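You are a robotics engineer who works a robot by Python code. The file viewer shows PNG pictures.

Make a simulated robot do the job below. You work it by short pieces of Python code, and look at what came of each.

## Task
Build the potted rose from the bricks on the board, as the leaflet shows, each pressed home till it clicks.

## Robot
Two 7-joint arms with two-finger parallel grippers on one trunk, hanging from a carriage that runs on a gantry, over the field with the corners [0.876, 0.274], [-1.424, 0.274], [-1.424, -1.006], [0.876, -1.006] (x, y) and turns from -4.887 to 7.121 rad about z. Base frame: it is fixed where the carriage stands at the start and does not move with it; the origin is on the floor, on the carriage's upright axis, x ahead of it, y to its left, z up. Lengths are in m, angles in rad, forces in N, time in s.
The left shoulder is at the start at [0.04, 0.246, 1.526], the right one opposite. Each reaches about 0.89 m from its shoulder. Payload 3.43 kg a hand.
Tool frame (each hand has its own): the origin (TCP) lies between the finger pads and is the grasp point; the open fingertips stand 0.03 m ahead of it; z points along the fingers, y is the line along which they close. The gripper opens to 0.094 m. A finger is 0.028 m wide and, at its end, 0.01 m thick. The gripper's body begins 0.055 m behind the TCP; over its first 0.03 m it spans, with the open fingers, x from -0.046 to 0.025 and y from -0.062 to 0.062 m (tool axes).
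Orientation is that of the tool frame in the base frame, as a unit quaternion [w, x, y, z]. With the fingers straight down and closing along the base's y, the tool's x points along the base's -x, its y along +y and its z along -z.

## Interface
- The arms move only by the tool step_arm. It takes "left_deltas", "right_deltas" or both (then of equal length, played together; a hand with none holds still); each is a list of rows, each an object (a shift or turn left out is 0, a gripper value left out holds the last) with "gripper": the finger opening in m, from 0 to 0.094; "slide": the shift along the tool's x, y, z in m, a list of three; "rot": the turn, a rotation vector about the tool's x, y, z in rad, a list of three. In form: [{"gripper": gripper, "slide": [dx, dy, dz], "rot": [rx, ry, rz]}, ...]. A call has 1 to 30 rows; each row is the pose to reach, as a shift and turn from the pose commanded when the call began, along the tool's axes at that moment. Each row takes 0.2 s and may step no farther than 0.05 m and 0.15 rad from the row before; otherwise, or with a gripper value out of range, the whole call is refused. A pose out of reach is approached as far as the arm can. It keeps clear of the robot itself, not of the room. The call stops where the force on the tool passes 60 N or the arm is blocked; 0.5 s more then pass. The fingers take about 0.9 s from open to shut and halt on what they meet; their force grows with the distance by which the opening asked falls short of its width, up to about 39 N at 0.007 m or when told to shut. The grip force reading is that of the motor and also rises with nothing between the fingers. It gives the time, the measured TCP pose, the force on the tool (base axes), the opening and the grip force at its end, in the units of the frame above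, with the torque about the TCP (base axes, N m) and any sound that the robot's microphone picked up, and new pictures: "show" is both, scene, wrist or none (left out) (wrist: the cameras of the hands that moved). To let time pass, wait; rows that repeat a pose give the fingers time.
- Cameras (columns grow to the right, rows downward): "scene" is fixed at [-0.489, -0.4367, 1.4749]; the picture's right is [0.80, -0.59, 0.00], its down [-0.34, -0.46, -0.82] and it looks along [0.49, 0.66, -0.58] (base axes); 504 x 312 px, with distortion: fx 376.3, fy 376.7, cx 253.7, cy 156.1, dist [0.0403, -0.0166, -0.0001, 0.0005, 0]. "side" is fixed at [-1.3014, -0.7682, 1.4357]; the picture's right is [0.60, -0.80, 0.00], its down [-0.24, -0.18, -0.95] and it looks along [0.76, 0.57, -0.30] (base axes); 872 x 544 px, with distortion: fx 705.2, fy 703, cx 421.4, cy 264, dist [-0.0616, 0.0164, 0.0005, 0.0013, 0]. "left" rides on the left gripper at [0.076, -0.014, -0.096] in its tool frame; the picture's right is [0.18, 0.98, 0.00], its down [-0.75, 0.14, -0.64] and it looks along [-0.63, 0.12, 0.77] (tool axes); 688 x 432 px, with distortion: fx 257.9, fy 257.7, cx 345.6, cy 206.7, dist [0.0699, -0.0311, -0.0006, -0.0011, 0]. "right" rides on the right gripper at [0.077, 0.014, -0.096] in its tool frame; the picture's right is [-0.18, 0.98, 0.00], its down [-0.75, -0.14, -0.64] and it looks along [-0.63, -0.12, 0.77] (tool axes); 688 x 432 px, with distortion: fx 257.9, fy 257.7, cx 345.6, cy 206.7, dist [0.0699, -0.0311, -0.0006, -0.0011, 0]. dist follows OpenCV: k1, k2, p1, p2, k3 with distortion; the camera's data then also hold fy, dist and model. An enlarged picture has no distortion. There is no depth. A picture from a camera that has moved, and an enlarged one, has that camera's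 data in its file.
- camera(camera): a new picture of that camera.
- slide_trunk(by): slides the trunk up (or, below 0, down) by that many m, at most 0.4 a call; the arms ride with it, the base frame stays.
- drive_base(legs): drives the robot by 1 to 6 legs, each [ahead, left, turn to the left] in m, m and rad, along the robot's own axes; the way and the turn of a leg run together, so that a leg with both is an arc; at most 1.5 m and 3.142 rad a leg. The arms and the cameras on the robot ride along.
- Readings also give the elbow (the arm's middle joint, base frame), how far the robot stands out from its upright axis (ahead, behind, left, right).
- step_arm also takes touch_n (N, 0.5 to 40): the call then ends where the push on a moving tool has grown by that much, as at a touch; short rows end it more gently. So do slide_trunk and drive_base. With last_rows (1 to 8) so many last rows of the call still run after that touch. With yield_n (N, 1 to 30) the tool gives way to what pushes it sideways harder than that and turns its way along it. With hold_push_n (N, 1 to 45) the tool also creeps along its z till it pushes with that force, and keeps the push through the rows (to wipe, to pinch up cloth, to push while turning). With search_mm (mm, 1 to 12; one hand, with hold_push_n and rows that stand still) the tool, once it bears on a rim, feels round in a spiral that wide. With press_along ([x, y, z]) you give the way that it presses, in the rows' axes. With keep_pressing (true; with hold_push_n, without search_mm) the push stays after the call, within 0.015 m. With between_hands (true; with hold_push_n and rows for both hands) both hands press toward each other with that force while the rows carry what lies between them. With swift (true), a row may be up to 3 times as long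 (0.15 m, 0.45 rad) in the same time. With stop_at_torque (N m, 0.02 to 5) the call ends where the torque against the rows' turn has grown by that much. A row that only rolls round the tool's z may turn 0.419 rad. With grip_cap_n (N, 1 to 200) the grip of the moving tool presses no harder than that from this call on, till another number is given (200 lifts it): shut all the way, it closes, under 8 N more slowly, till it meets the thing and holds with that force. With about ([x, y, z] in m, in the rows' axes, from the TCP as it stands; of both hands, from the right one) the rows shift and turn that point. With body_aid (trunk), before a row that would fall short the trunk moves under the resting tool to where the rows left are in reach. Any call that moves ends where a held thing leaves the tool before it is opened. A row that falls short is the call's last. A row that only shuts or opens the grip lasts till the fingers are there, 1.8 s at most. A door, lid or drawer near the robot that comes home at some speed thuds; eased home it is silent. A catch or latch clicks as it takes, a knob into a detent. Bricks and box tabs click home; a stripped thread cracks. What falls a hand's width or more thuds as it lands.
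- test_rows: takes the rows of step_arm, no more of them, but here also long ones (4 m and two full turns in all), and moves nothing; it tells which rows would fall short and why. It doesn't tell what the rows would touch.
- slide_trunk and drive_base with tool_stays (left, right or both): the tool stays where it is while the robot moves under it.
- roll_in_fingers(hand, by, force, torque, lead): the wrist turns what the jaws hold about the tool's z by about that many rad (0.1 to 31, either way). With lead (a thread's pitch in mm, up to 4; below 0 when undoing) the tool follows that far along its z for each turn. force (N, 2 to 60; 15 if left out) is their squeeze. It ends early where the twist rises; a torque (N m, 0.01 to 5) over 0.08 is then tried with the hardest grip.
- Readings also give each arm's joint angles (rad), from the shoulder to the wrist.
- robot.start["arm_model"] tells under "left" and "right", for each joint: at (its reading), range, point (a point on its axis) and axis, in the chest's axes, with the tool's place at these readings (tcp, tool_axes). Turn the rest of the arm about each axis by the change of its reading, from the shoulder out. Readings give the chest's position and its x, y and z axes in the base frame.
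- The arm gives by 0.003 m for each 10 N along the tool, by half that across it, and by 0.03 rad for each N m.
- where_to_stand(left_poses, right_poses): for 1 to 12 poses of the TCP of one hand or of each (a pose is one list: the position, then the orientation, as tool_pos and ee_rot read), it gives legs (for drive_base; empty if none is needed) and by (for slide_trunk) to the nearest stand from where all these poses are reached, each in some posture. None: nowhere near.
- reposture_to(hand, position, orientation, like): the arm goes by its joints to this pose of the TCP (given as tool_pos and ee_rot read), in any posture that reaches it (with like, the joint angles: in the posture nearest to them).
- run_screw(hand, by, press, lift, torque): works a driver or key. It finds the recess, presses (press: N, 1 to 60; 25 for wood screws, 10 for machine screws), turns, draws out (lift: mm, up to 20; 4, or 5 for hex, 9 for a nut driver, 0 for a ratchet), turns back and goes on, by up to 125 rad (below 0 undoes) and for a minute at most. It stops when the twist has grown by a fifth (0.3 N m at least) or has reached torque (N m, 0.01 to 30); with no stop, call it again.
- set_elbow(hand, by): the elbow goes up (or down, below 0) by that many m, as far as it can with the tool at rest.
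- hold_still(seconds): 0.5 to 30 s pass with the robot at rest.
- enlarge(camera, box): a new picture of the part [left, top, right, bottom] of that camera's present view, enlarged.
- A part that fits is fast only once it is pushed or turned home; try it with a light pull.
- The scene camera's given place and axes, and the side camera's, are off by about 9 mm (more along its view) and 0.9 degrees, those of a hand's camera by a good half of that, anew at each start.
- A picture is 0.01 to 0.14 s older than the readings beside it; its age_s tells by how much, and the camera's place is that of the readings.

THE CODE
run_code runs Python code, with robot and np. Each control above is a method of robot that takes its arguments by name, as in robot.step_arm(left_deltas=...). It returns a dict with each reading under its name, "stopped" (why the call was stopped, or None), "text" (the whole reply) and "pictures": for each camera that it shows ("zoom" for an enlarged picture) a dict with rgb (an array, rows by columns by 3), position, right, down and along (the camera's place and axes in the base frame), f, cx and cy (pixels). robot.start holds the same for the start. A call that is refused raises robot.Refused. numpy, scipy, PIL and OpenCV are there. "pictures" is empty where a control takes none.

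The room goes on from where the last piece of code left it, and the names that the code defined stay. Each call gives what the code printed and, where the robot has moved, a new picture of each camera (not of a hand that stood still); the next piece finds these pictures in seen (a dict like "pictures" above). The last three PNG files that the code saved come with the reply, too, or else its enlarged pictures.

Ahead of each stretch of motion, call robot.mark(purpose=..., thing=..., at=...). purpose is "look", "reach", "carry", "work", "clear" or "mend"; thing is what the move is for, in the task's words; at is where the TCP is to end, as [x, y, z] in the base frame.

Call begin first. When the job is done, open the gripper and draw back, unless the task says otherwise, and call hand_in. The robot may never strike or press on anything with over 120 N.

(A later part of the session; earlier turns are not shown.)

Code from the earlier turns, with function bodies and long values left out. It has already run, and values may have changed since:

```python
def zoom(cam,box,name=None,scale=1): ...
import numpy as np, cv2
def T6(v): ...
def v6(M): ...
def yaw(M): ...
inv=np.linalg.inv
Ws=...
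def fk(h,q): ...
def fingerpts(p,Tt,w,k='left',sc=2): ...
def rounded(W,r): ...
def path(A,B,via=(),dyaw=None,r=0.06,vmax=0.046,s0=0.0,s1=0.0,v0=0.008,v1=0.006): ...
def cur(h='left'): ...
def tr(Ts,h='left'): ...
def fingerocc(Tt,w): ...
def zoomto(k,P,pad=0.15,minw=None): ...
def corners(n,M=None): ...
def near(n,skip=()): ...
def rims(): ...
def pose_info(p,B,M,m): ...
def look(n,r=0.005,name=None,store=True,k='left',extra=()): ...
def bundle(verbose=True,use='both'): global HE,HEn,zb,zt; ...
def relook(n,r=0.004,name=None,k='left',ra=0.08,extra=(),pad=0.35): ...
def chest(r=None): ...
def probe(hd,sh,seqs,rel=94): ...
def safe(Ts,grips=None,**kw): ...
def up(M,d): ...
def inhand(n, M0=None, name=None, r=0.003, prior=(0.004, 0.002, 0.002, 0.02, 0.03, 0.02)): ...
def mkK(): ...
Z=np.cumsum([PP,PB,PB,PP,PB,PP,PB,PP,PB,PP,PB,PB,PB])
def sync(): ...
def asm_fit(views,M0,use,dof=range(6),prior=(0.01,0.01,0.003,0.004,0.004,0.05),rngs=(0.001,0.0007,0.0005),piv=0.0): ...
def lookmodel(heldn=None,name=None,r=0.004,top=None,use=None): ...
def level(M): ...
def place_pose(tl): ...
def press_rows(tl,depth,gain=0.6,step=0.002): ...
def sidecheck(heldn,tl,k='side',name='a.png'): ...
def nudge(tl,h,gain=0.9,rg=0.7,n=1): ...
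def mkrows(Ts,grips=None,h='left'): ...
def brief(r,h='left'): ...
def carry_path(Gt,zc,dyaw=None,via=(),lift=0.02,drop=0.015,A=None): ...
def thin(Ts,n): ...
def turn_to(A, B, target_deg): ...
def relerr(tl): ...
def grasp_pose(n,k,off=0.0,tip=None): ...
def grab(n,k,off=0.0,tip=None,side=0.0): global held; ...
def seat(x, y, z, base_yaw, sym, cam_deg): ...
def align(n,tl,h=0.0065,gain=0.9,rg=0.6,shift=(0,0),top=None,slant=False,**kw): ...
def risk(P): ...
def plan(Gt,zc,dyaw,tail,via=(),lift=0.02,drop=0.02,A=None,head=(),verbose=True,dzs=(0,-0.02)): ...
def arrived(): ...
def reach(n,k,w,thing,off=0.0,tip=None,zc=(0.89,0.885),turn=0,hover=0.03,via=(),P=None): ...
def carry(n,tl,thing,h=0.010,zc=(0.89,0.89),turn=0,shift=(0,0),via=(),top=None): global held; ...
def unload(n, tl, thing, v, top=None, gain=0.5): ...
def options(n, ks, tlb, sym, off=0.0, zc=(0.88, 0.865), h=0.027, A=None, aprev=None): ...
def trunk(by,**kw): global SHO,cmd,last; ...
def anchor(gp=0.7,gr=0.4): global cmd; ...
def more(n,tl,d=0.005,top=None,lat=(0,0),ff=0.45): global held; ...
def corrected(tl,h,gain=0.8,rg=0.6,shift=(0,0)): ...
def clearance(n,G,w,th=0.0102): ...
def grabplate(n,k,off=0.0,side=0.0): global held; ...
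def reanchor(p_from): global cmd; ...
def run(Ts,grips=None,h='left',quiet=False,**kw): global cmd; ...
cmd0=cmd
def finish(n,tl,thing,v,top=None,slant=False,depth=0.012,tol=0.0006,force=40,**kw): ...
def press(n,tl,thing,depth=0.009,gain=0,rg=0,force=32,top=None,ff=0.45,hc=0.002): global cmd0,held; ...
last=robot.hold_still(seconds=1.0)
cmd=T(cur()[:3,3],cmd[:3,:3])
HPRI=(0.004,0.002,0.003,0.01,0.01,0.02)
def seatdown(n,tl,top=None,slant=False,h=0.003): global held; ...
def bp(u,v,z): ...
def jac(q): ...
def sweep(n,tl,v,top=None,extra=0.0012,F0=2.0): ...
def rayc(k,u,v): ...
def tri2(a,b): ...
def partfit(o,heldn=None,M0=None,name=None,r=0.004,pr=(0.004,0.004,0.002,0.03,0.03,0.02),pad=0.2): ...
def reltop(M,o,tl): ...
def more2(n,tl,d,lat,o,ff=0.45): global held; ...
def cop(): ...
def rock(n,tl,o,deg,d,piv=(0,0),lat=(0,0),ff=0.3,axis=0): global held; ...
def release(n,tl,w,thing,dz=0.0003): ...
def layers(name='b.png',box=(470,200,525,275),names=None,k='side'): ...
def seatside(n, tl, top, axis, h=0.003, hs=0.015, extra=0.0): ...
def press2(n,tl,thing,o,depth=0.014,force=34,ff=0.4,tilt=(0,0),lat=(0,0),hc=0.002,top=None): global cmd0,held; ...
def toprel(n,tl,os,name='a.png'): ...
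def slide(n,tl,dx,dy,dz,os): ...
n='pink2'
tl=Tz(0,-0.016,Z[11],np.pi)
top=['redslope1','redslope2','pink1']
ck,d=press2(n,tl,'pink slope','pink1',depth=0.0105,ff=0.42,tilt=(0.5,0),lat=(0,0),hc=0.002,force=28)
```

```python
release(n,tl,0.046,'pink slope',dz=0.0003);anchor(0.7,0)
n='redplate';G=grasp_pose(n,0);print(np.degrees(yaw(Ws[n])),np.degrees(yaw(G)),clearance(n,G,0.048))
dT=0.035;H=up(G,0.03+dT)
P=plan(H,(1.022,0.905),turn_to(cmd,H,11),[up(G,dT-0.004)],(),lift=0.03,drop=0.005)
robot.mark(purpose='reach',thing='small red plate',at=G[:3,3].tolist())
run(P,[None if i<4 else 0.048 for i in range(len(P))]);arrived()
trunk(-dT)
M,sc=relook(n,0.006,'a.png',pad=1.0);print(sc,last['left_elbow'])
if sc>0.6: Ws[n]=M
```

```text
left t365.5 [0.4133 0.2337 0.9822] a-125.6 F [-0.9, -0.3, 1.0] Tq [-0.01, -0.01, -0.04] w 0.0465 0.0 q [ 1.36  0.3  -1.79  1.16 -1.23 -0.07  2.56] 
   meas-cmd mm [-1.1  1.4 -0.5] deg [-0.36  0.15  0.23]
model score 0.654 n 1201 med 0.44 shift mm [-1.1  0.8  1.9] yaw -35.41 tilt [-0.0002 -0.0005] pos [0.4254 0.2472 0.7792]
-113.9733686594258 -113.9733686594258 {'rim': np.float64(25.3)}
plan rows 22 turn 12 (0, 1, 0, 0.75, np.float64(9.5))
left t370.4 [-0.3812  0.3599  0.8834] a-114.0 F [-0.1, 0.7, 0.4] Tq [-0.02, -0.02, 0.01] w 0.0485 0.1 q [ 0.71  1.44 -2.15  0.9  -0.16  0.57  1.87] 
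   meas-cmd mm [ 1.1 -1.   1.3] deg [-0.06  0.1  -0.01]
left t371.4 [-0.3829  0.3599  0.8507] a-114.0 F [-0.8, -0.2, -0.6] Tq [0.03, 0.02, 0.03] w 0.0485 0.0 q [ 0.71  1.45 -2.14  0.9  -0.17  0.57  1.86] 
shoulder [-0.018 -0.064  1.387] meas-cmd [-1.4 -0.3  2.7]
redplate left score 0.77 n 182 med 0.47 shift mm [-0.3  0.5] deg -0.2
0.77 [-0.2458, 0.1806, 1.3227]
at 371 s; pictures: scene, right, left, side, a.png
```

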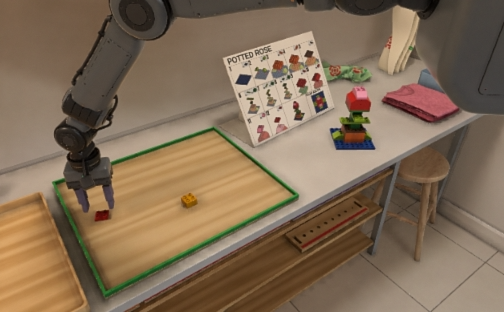

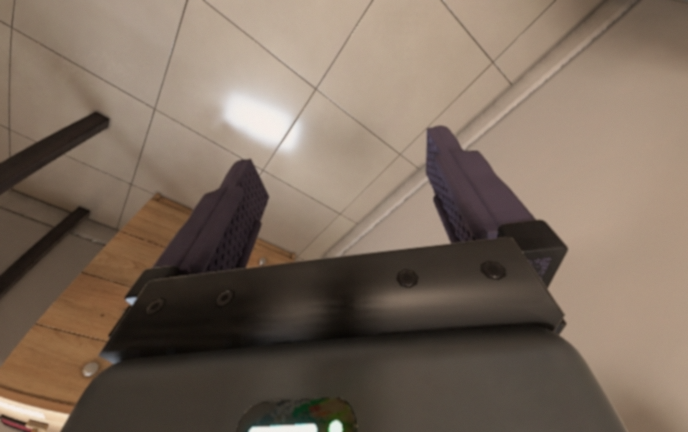

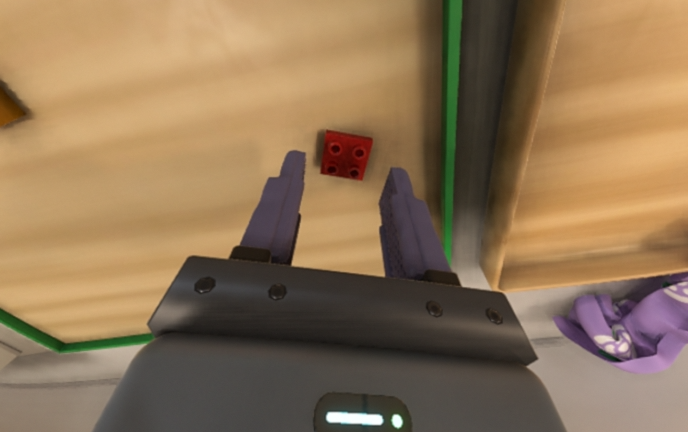

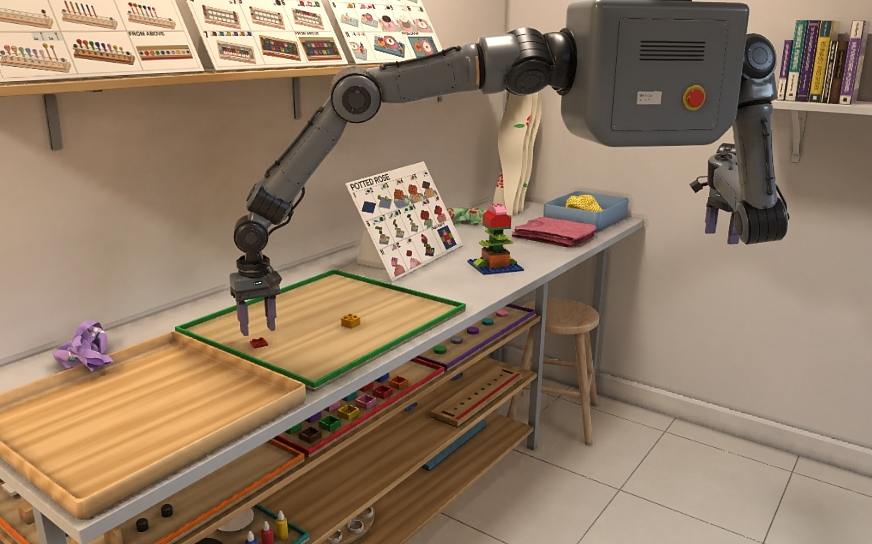

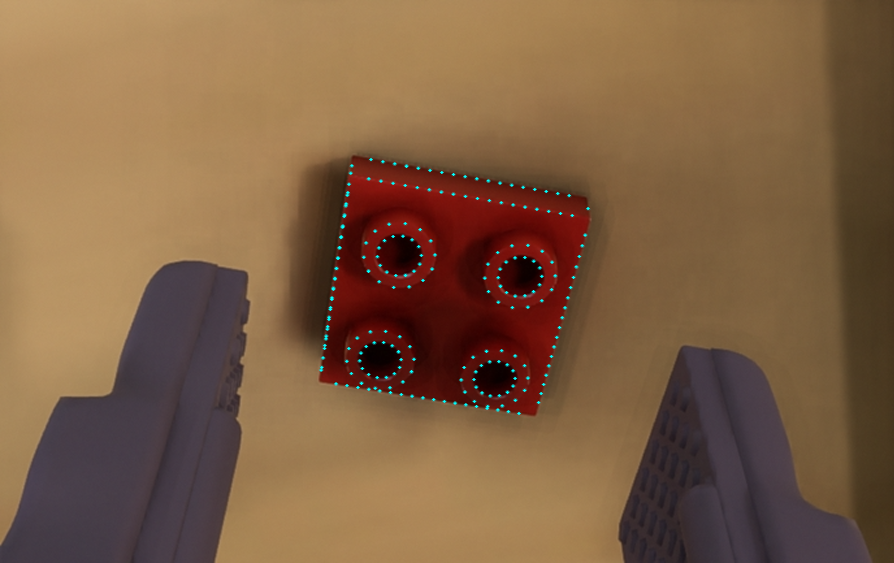

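```python
grabplate(n,0)
Ws['plate']=level(Ws['plate']);Ws['plate'][:3,3]=[0.4258,0.2468,0.7785];sync()
tl=seat(0,0,Z[12],0,4,235);print(np.degrees(yaw(place_pose(tl))),place_pose(tl)[:3,3])
```

```text
left t374.1 [-0.3851  0.3601  0.8178] a-114.0 F [0.6, 0.6, 0.8] Tq [-0.03, -0.02, 0.03] w 0.0485 0.2 q [ 0.52  1.33 -2.09  0.74 -0.02  0.62  2.  ] STOP
   > stopped in row 8 (left hand): the force on the tool changed by as much as was asked; the commanded pose now lies on the row's line, as far along as the tool got
   meas-cmd mm [0. 0. 0.] deg [0. 0. 0.]
redplate left score 0.799 n 179 med 0.57 shift mm [-0.3 -0.3] deg 0.11
held redplate score 0.845 n 187 med 0.43 tool xyz mm [-1.01 -1.71 30.75] yaw 0.05 tilt deg [ 0.15 -0.24]
grip 0.0312 38.8 [-0.1, -0.5, 0.8]
held redplate score 0.832 n 147 med 0.54 tool xyz mm [-0.86 -0.12 31.79] yaw 0.19 tilt deg [ 0.24 -0.04]
-125.5989580964561 [0.4252944  0.24607521 0.99589429]
at 375 s; pictures: scene, left, side, 882_zoom.png, 883_zoom.png, 885_zoom.png
```

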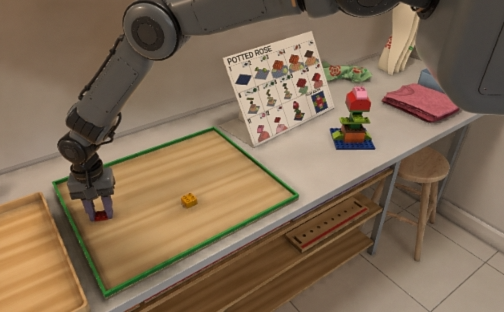

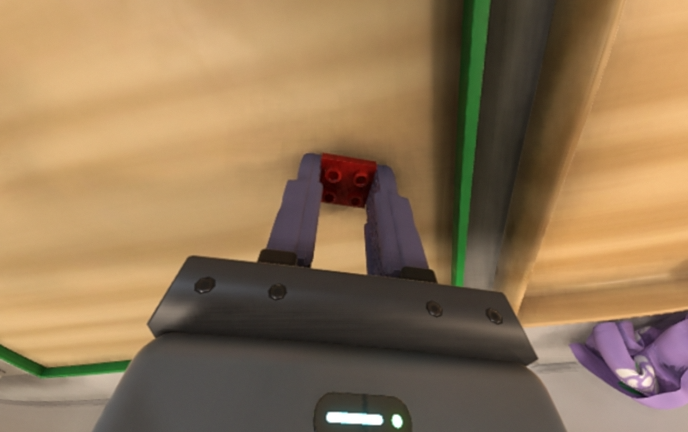

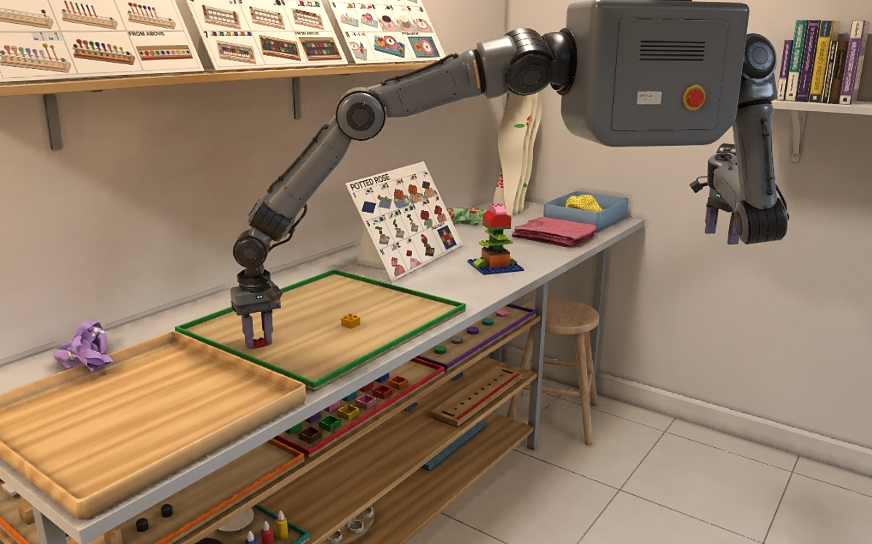

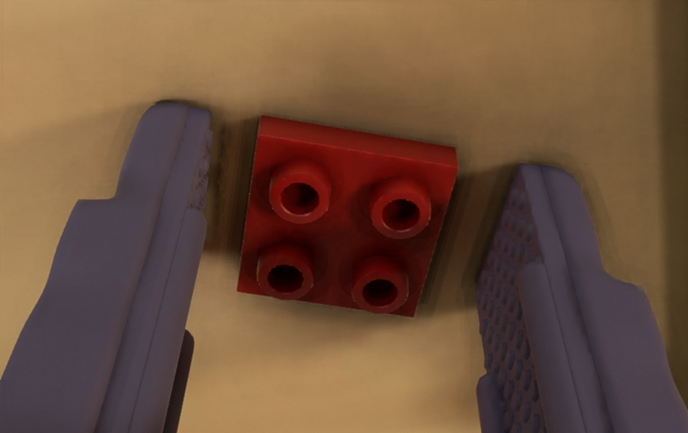

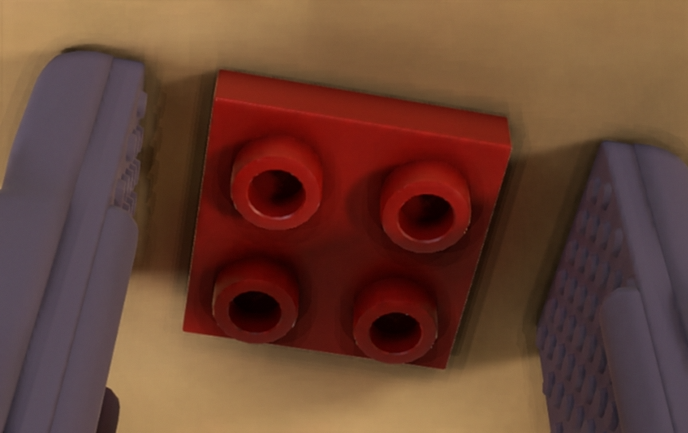

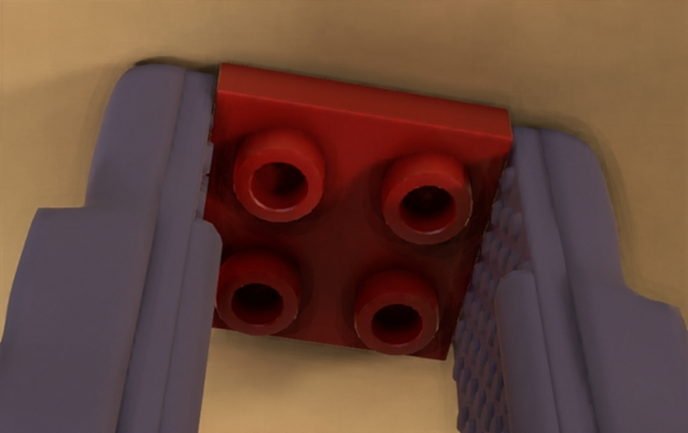

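```python
top=['redslope1','redslope2','pink1','pink2']
robot.mark(purpose='carry',thing='small red plate',at=place_pose(tl)[:3,3].tolist())
trunk(0.05)
v=carry(n,tl,'small red plate',h=0.016,zc=(0.895,1.037),turn=-12,top=top)
held=inhand(n,prior=HPRI,name='b.png');print(last['left_elbow']);d=toprel(n,tl,['pink2'])
```

```text
left t376.1 [-0.3837  0.3604  0.8671] a-114.0 F [-0.4, -0.1, -0.3] Tq [0.02, 0.03, 0.0] w 0.0312 38.8 q [ 0.52  1.32 -2.09  0.74 -0.02  0.62  2.  ] 
shoulder [-0.018 -0.063  1.437] meas-cmd [ 1.4  0.3 -0.7]
plan rows 22 turn -11 (0, 0, 0.75, 0, np.float64(9.1))
left t380.9 [0.4308 0.2478 1.0107] a-125.7 F [-0.3, 0.0, -0.9] Tq [0.01, -0.03, -0.01] w 0.0312 39.2 q [ 1.35  0.25 -1.72  1.03 -1.29 -0.08  2.48] 
   meas-cmd mm [ 5.5  1.7 -1.2] deg [-0.07  0.13 -0.14]
held redplate score 0.866 n 146 med 0.53 tool xyz mm [-0.71 -0.14 31.76] yaw 0.22 tilt deg [ 0.28 -0.03]
model score 0.672 n 1841 med 0.47 shift mm [1.4 0.5 0.5] yaw -35.61 tilt [0.0002 0.004 ] pos [0.4272 0.2473 0.779 ]
brick vs seat (plate axes): mm [ 3.08  2.5  14.39] deg [0.07 0.15 0.09]
held redplate score 0.861 n 146 med 0.53 tool xyz mm [-0.69 -0.14 31.73] yaw 0.21 tilt deg [ 0.3  -0.03]
[0.1603, 0.2145, 1.361]
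pink2 score 0.876 n 102 med 0.3 vs rigid model mm [-0.01 -0.19  1.62] deg [1.68 0.53 0.12]
held vs its seat on pink2 mm [ 2.84  3.6  12.25] deg [-1.61 -0.39 -0.04]
at 381 s; pictures: scene, right, left, side, c.png, b.png, a.png
```

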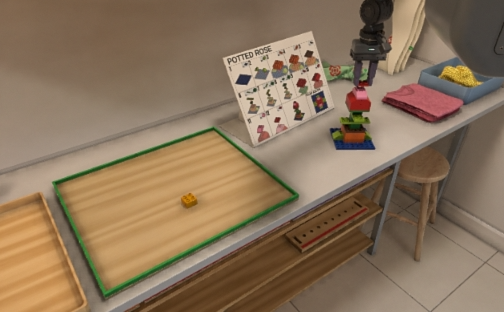

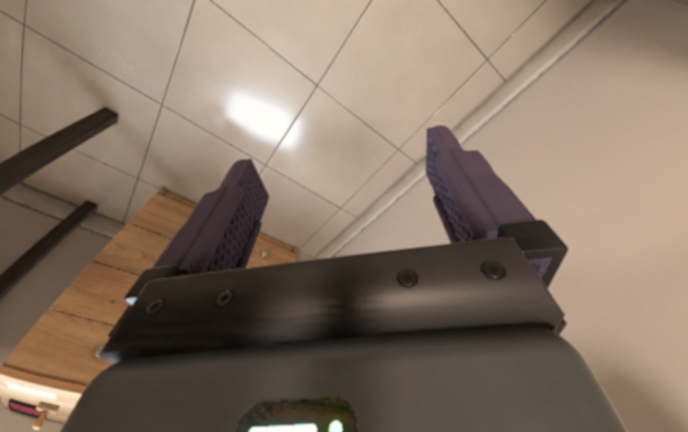

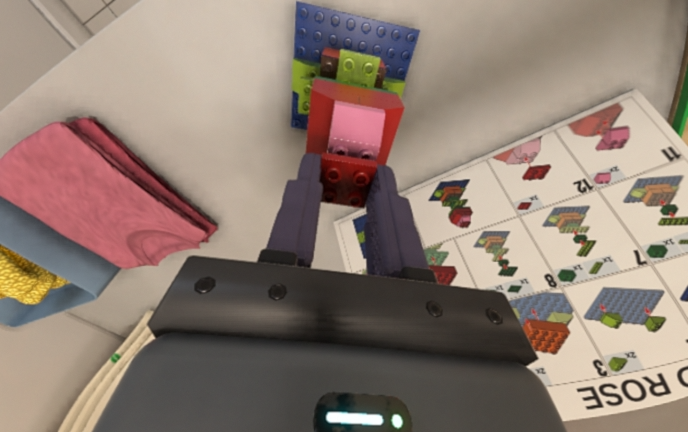

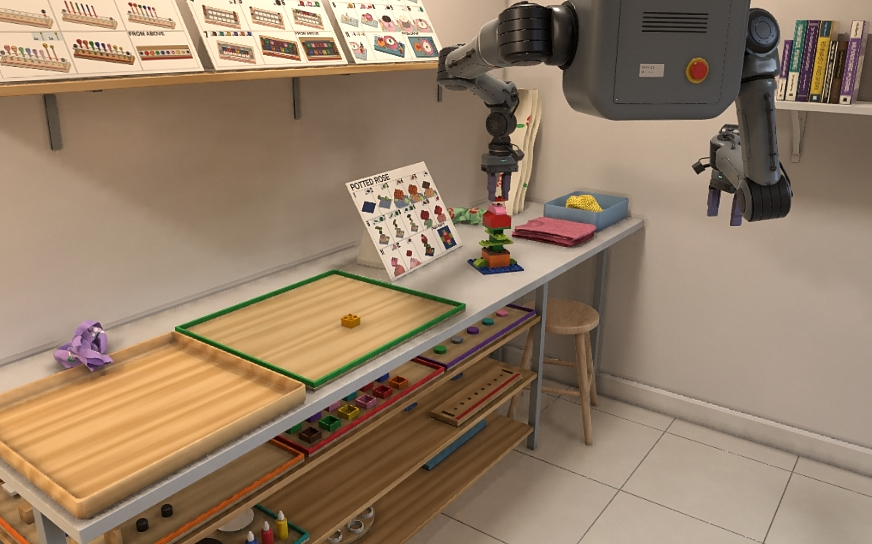

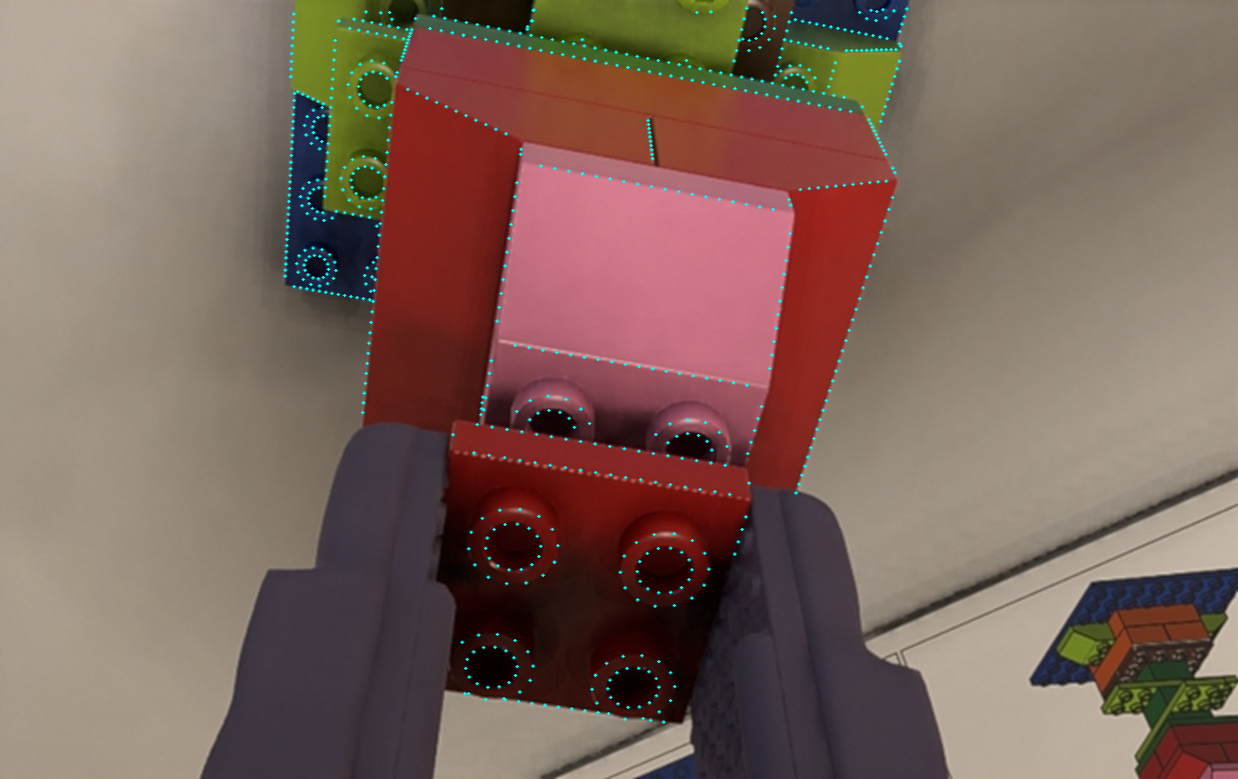

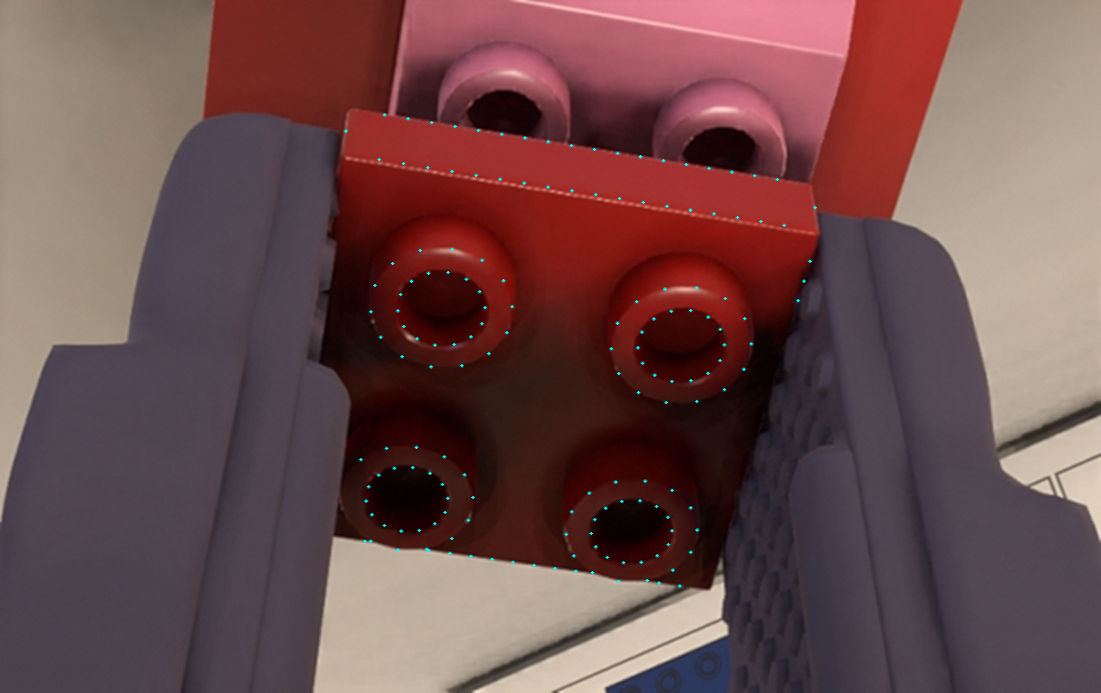

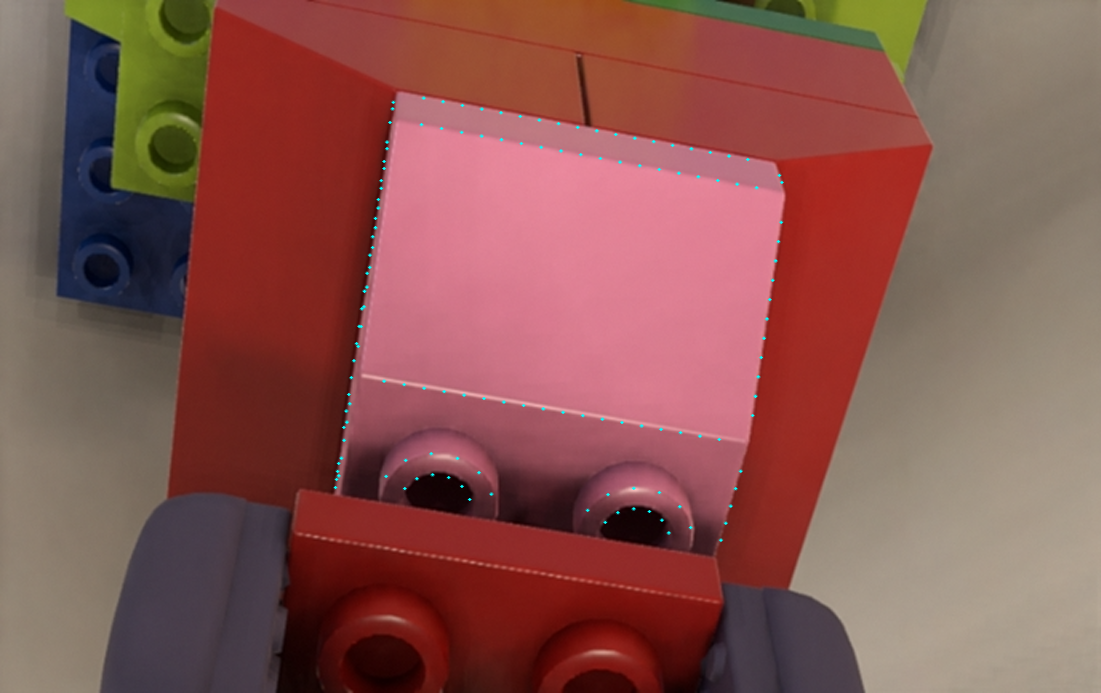

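```python
anchor(0.6,0)
v=seatdown(n,tl,top,h=0.0033)
```

```text
left t381.7 [0.4261 0.247  0.9993] a-125.6 F [-0.4, -1.0, 3.3] Tq [-0.03, 0.01, 0.01] w 0.0312 39.3 q [ 1.34  0.25 -1.73  1.03 -1.27 -0.09  2.47] 
   meas-cmd mm [-0.8 -0.4 -0.4] deg [-0.17 -0.02 -0.11]
model score 0.713 n 1731 med 0.48 shift mm [-0.6 -1.  -0.2] yaw -35.54 tilt [0.0005 0.0055] pos [0.4265 0.2463 0.7787]
brick vs seat (plate axes): mm [-0.19  0.02  3.23] deg [0.09 0.07 0.16]
at 382 s; pictures: scene, left, side, c.png
```

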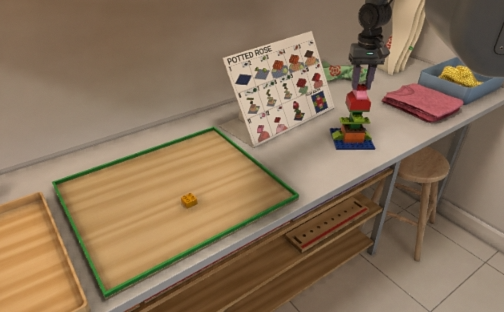

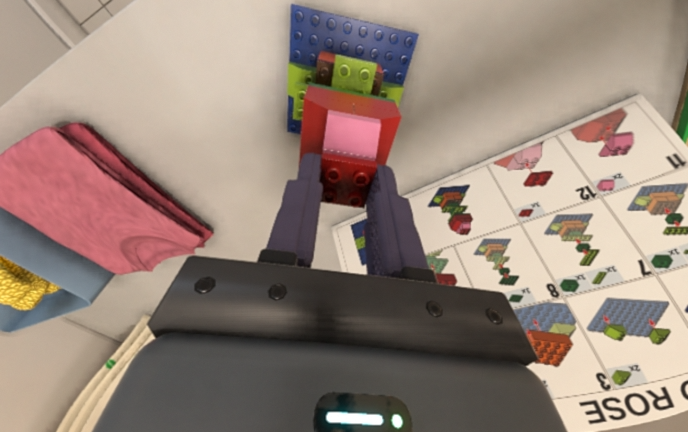

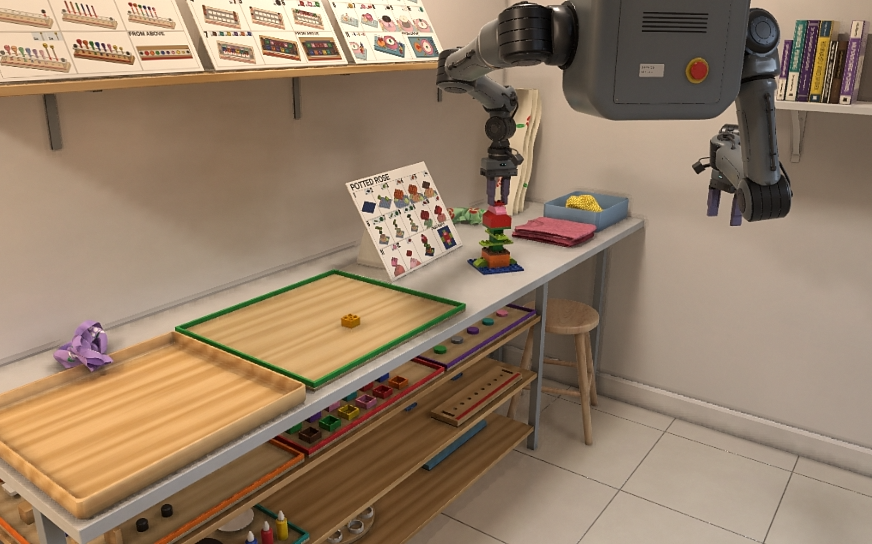

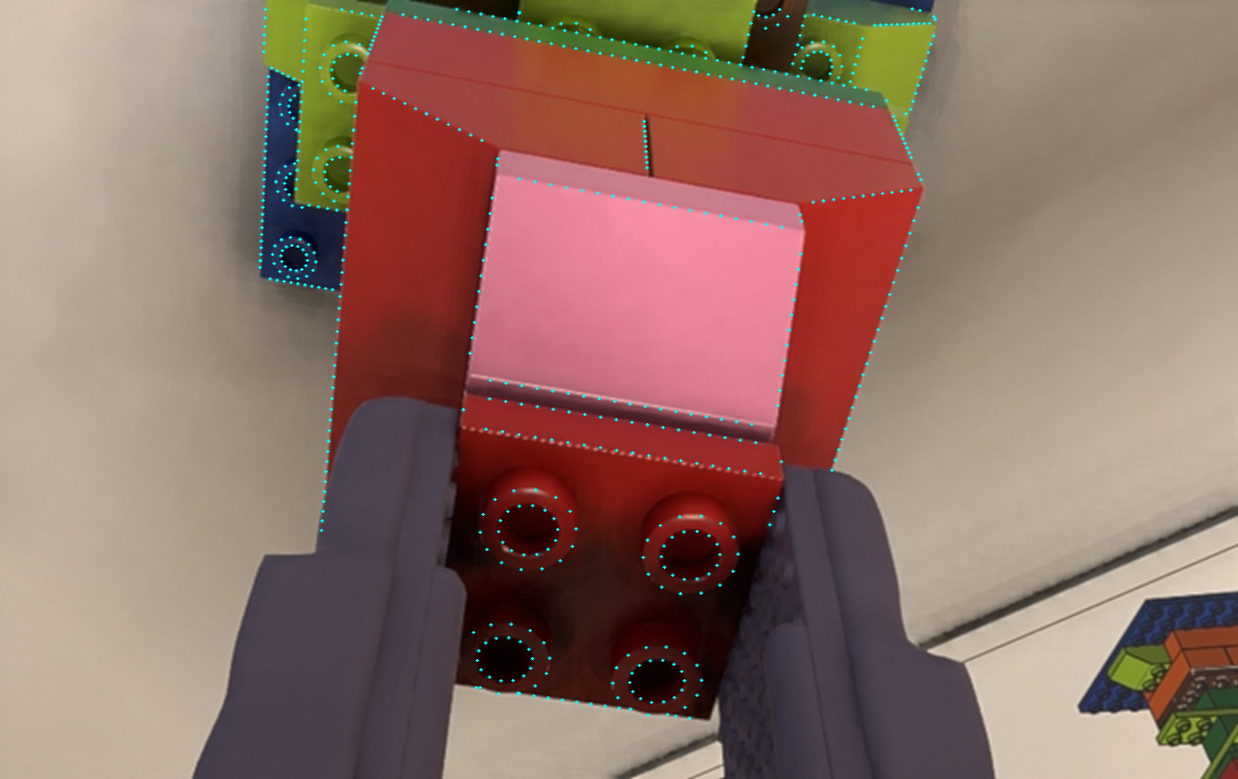

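```python
ck,d=press2(n,tl,'small red plate','pink2',depth=0.013,ff=0.48,tilt=(0,0),lat=(0,0),hc=0.002,force=34);print(ck)
print([l for l in last['text'].split('\n') if 'heard' in l])
z=zoom('left',[285,80,415,225],'b.png',2)
z=zoom('side',[465,190,530,280],'c.png',1.6)
```

```text
left t383.3 [0.4259 0.2465 0.9956] a-125.5 F [3.1, -0.4, 26.3] Tq [-0.06, 0.03, -0.02] w 0.0312 39.1 q [ 1.32  0.27 -1.72  1.06 -1.26 -0.11  2.48] 
   > heard: click
   meas-cmd mm [ 4.9  3.3 12.1] deg [ 0.15 -0.63 -0.01]
F plate axes [ 2.8  1.4 26.3] centre of pressure from the brick middle, mm [-3.1 -5.2]
held redplate score 0.833 n 146 med 0.46 tool xyz mm [-0.74 -0.13 31.78] yaw 0.21 tilt deg [0.26 0.04]
pink2 score 0.901 n 60 med 0.17 vs rigid model mm [ 0.41 -0.32  0.12] deg [ 0.27 -0.57  0.02]
held vs its seat on pink2 mm [-0.14  0.31 -0.71] deg [0.51 0.36 0.23]
True
['heard: click']
at 383 s; pictures: scene, left, side, a.png, b.png, c.png
```

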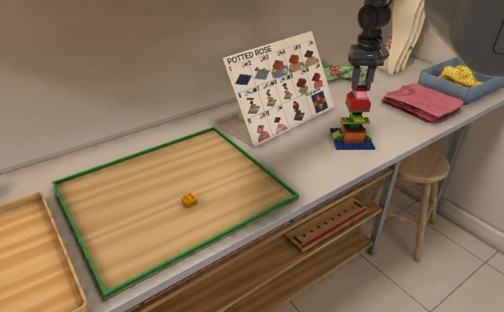

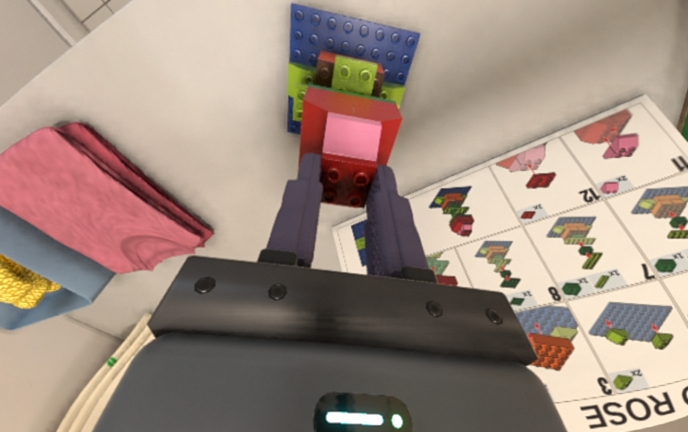

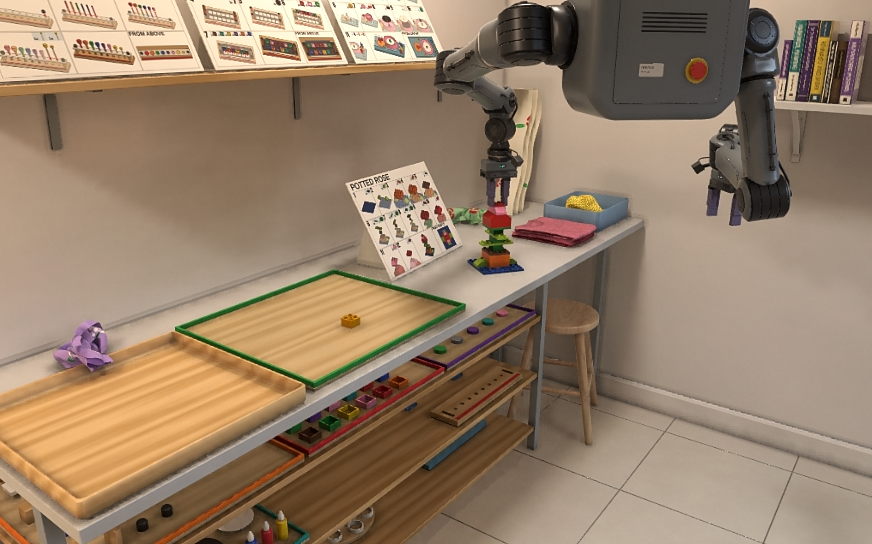

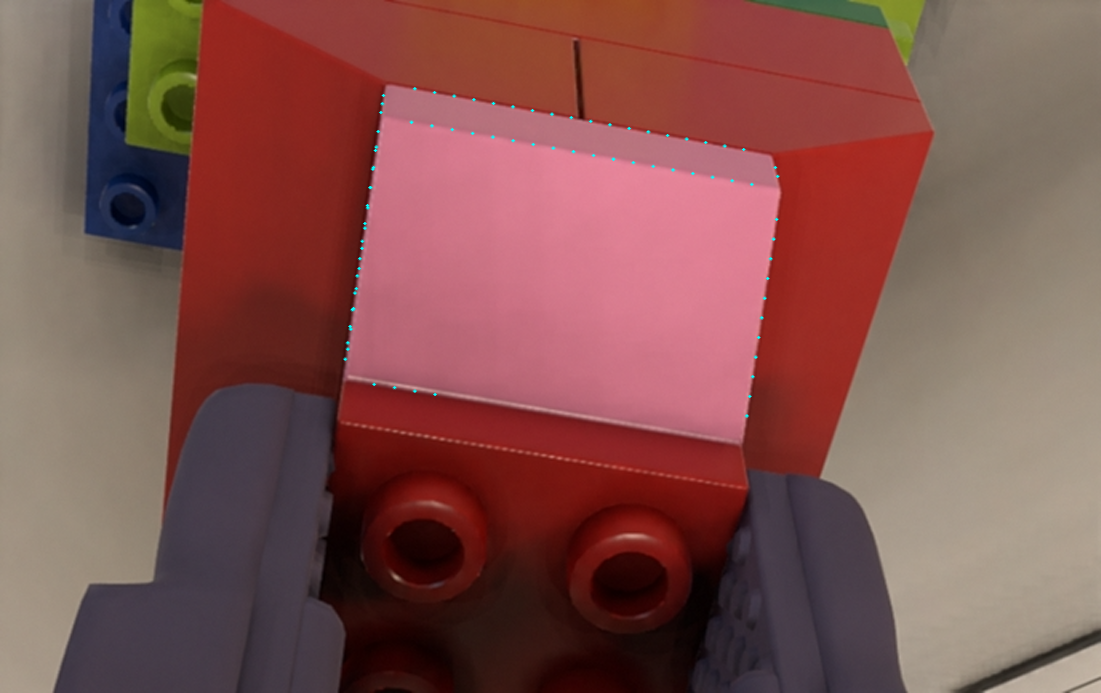

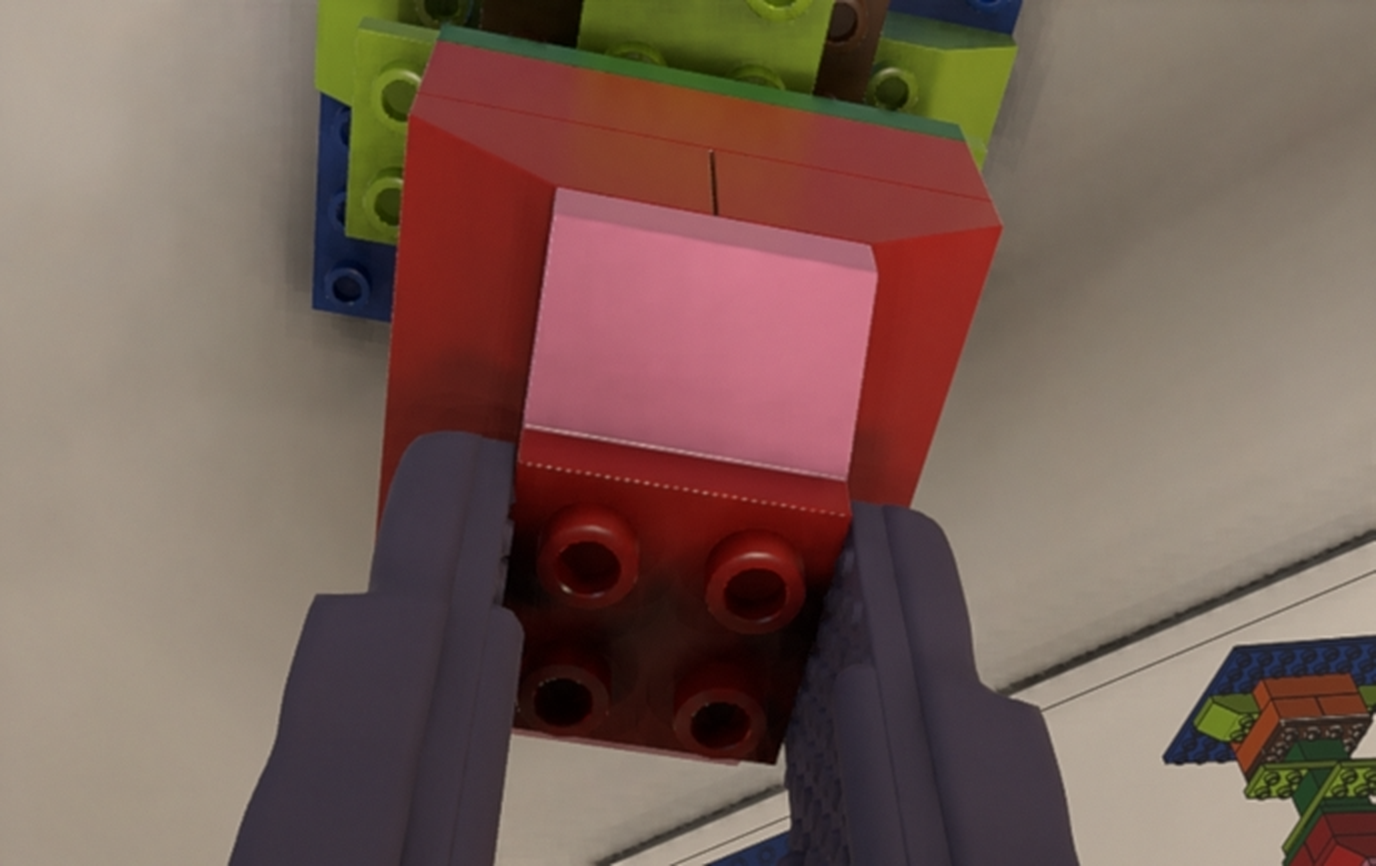

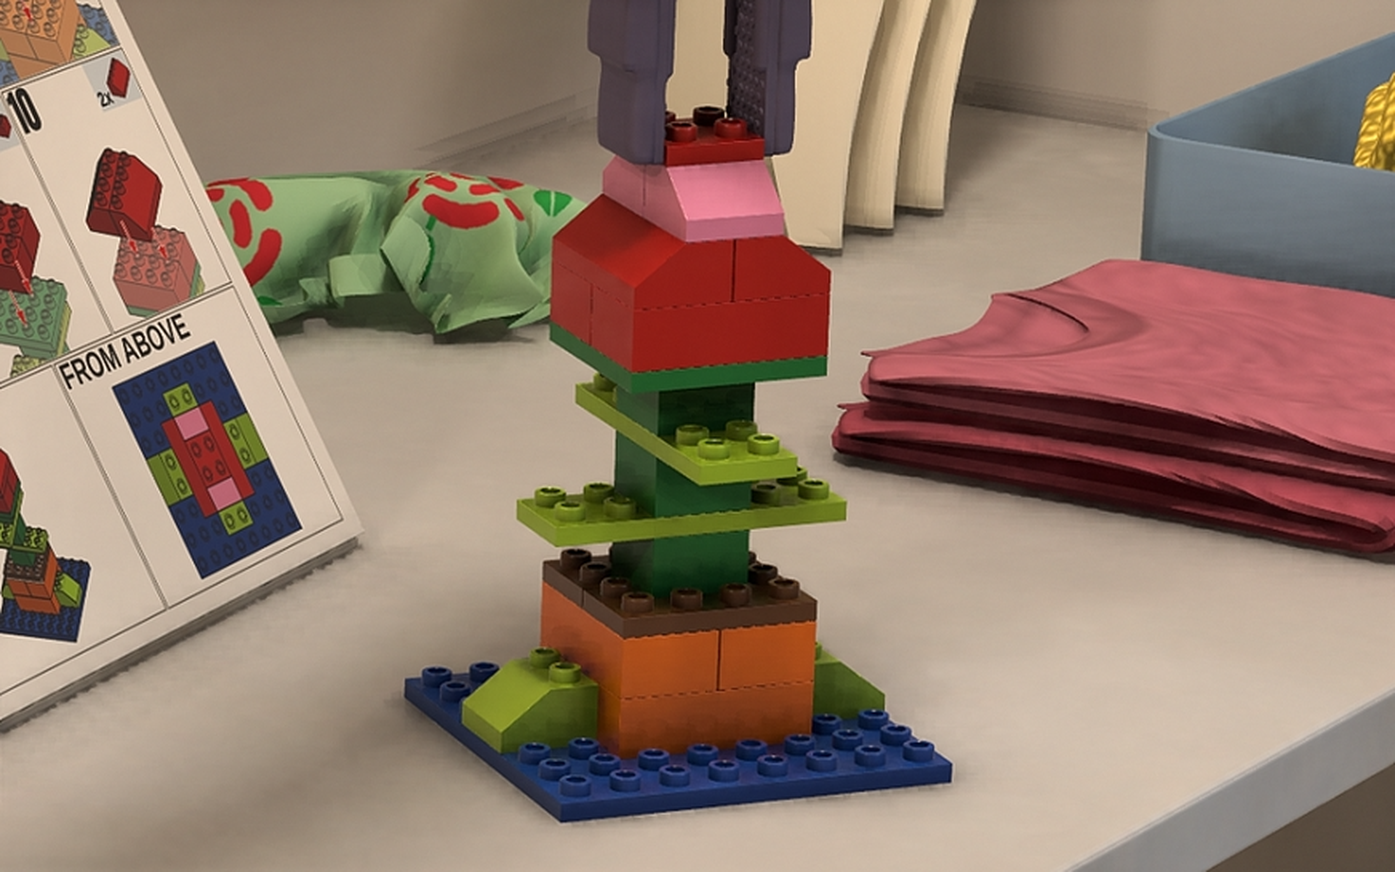

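```python
def rowshift(p0,p1,box):
    a=cv2.cvtColor(p0['rgb'][box[1]:box[3],box[0]:box[2]],cv2.COLOR_RGB2GRAY).astype(np.float32);b=cv2.cvtColor(p1['rgb'][box[1]-20:box[3]+20,box[0]-20:box[2]+20],cv2.COLOR_RGB2GRAY).astype(np.float32)
    r=cv2.matchTemplate(b,a,cv2.TM_CCOEFF_NORMED);y,x=np.unravel_index(r.argmax(),r.shape)
    def sub(m,c,p): return 0.5*(m-p)/(m-2*c+p)
    return round(x-20+sub(r[y,x-1],r[y,x],r[y,x+1]),2),round(y-20+sub(r[y-1,x],r[y,x],r[y+1,x]),2),round(float(r.max()),3)
p0=zoom('side',[465,190,530,280])
A=cur();B=cmd.copy();B[:3,:3]=cmd0[:3,:3];B[:2,3]=0.5*(cmd0[:2,3]+A[:2,3]);B[2,3]=A[2,3]+0.0003;Bn=B.copy()
robot.mark(purpose='work',thing='potted rose (light pull to check that it holds)',at=up(B,0.004)[:3,3].tolist())
run([cmd@T6(v6(inv(cmd)@B)*0.5),B,up(B,0.002),up(B,0.004),up(B,0.004),up(B,0.004)])
print([l for l in last['text'].split('\n') if 'heard' in l or 'mean' in l])
p1=zoom('side',[465,190,530,280],'c.png',1.6)
regs={'blue plate':(270,465,590,505),'orange':(345,395,505,450),'lime1':(330,298,390,335),'lime2':(420,265,495,298),'red':(350,170,515,235),'pink':(385,105,485,150)}
for k,b in regs.items(): print(k,rowshift(p0,p1,b))
```

```text
left t384.5 [0.4238 0.247  0.9976] a-125.5 F [0.3, 0.4, -2.5] Tq [0.0, 0.0, -0.02] w 0.0312 39.0 q [ 1.33  0.26 -1.72  1.03 -1.27 -0.1   2.46] 
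   meas-cmd mm [-2.6  0.1 -2.3] deg [-0.07  0.03 -0.  ]
['left_mean force: [-0.1, -0.06, -2.05]', 'right_mean force: [-0.16, -0.02, 0.25]']
blue plate (np.float64(-0.18), np.float64(1.65), 0.921)
orange (np.float64(-3.13), np.float64(-1.73), 0.928)
lime1 (np.float64(-3.02), np.float64(-2.04), 0.985)
lime2 (np.float64(-3.05), np.float64(-2.69), 0.958)
red (np.float64(-3.24), np.float64(-2.65), 0.965)
pink (np.float64(-2.61), np.float64(-3.2), 0.987)
at 385 s; pictures: scene, side, c.png
```

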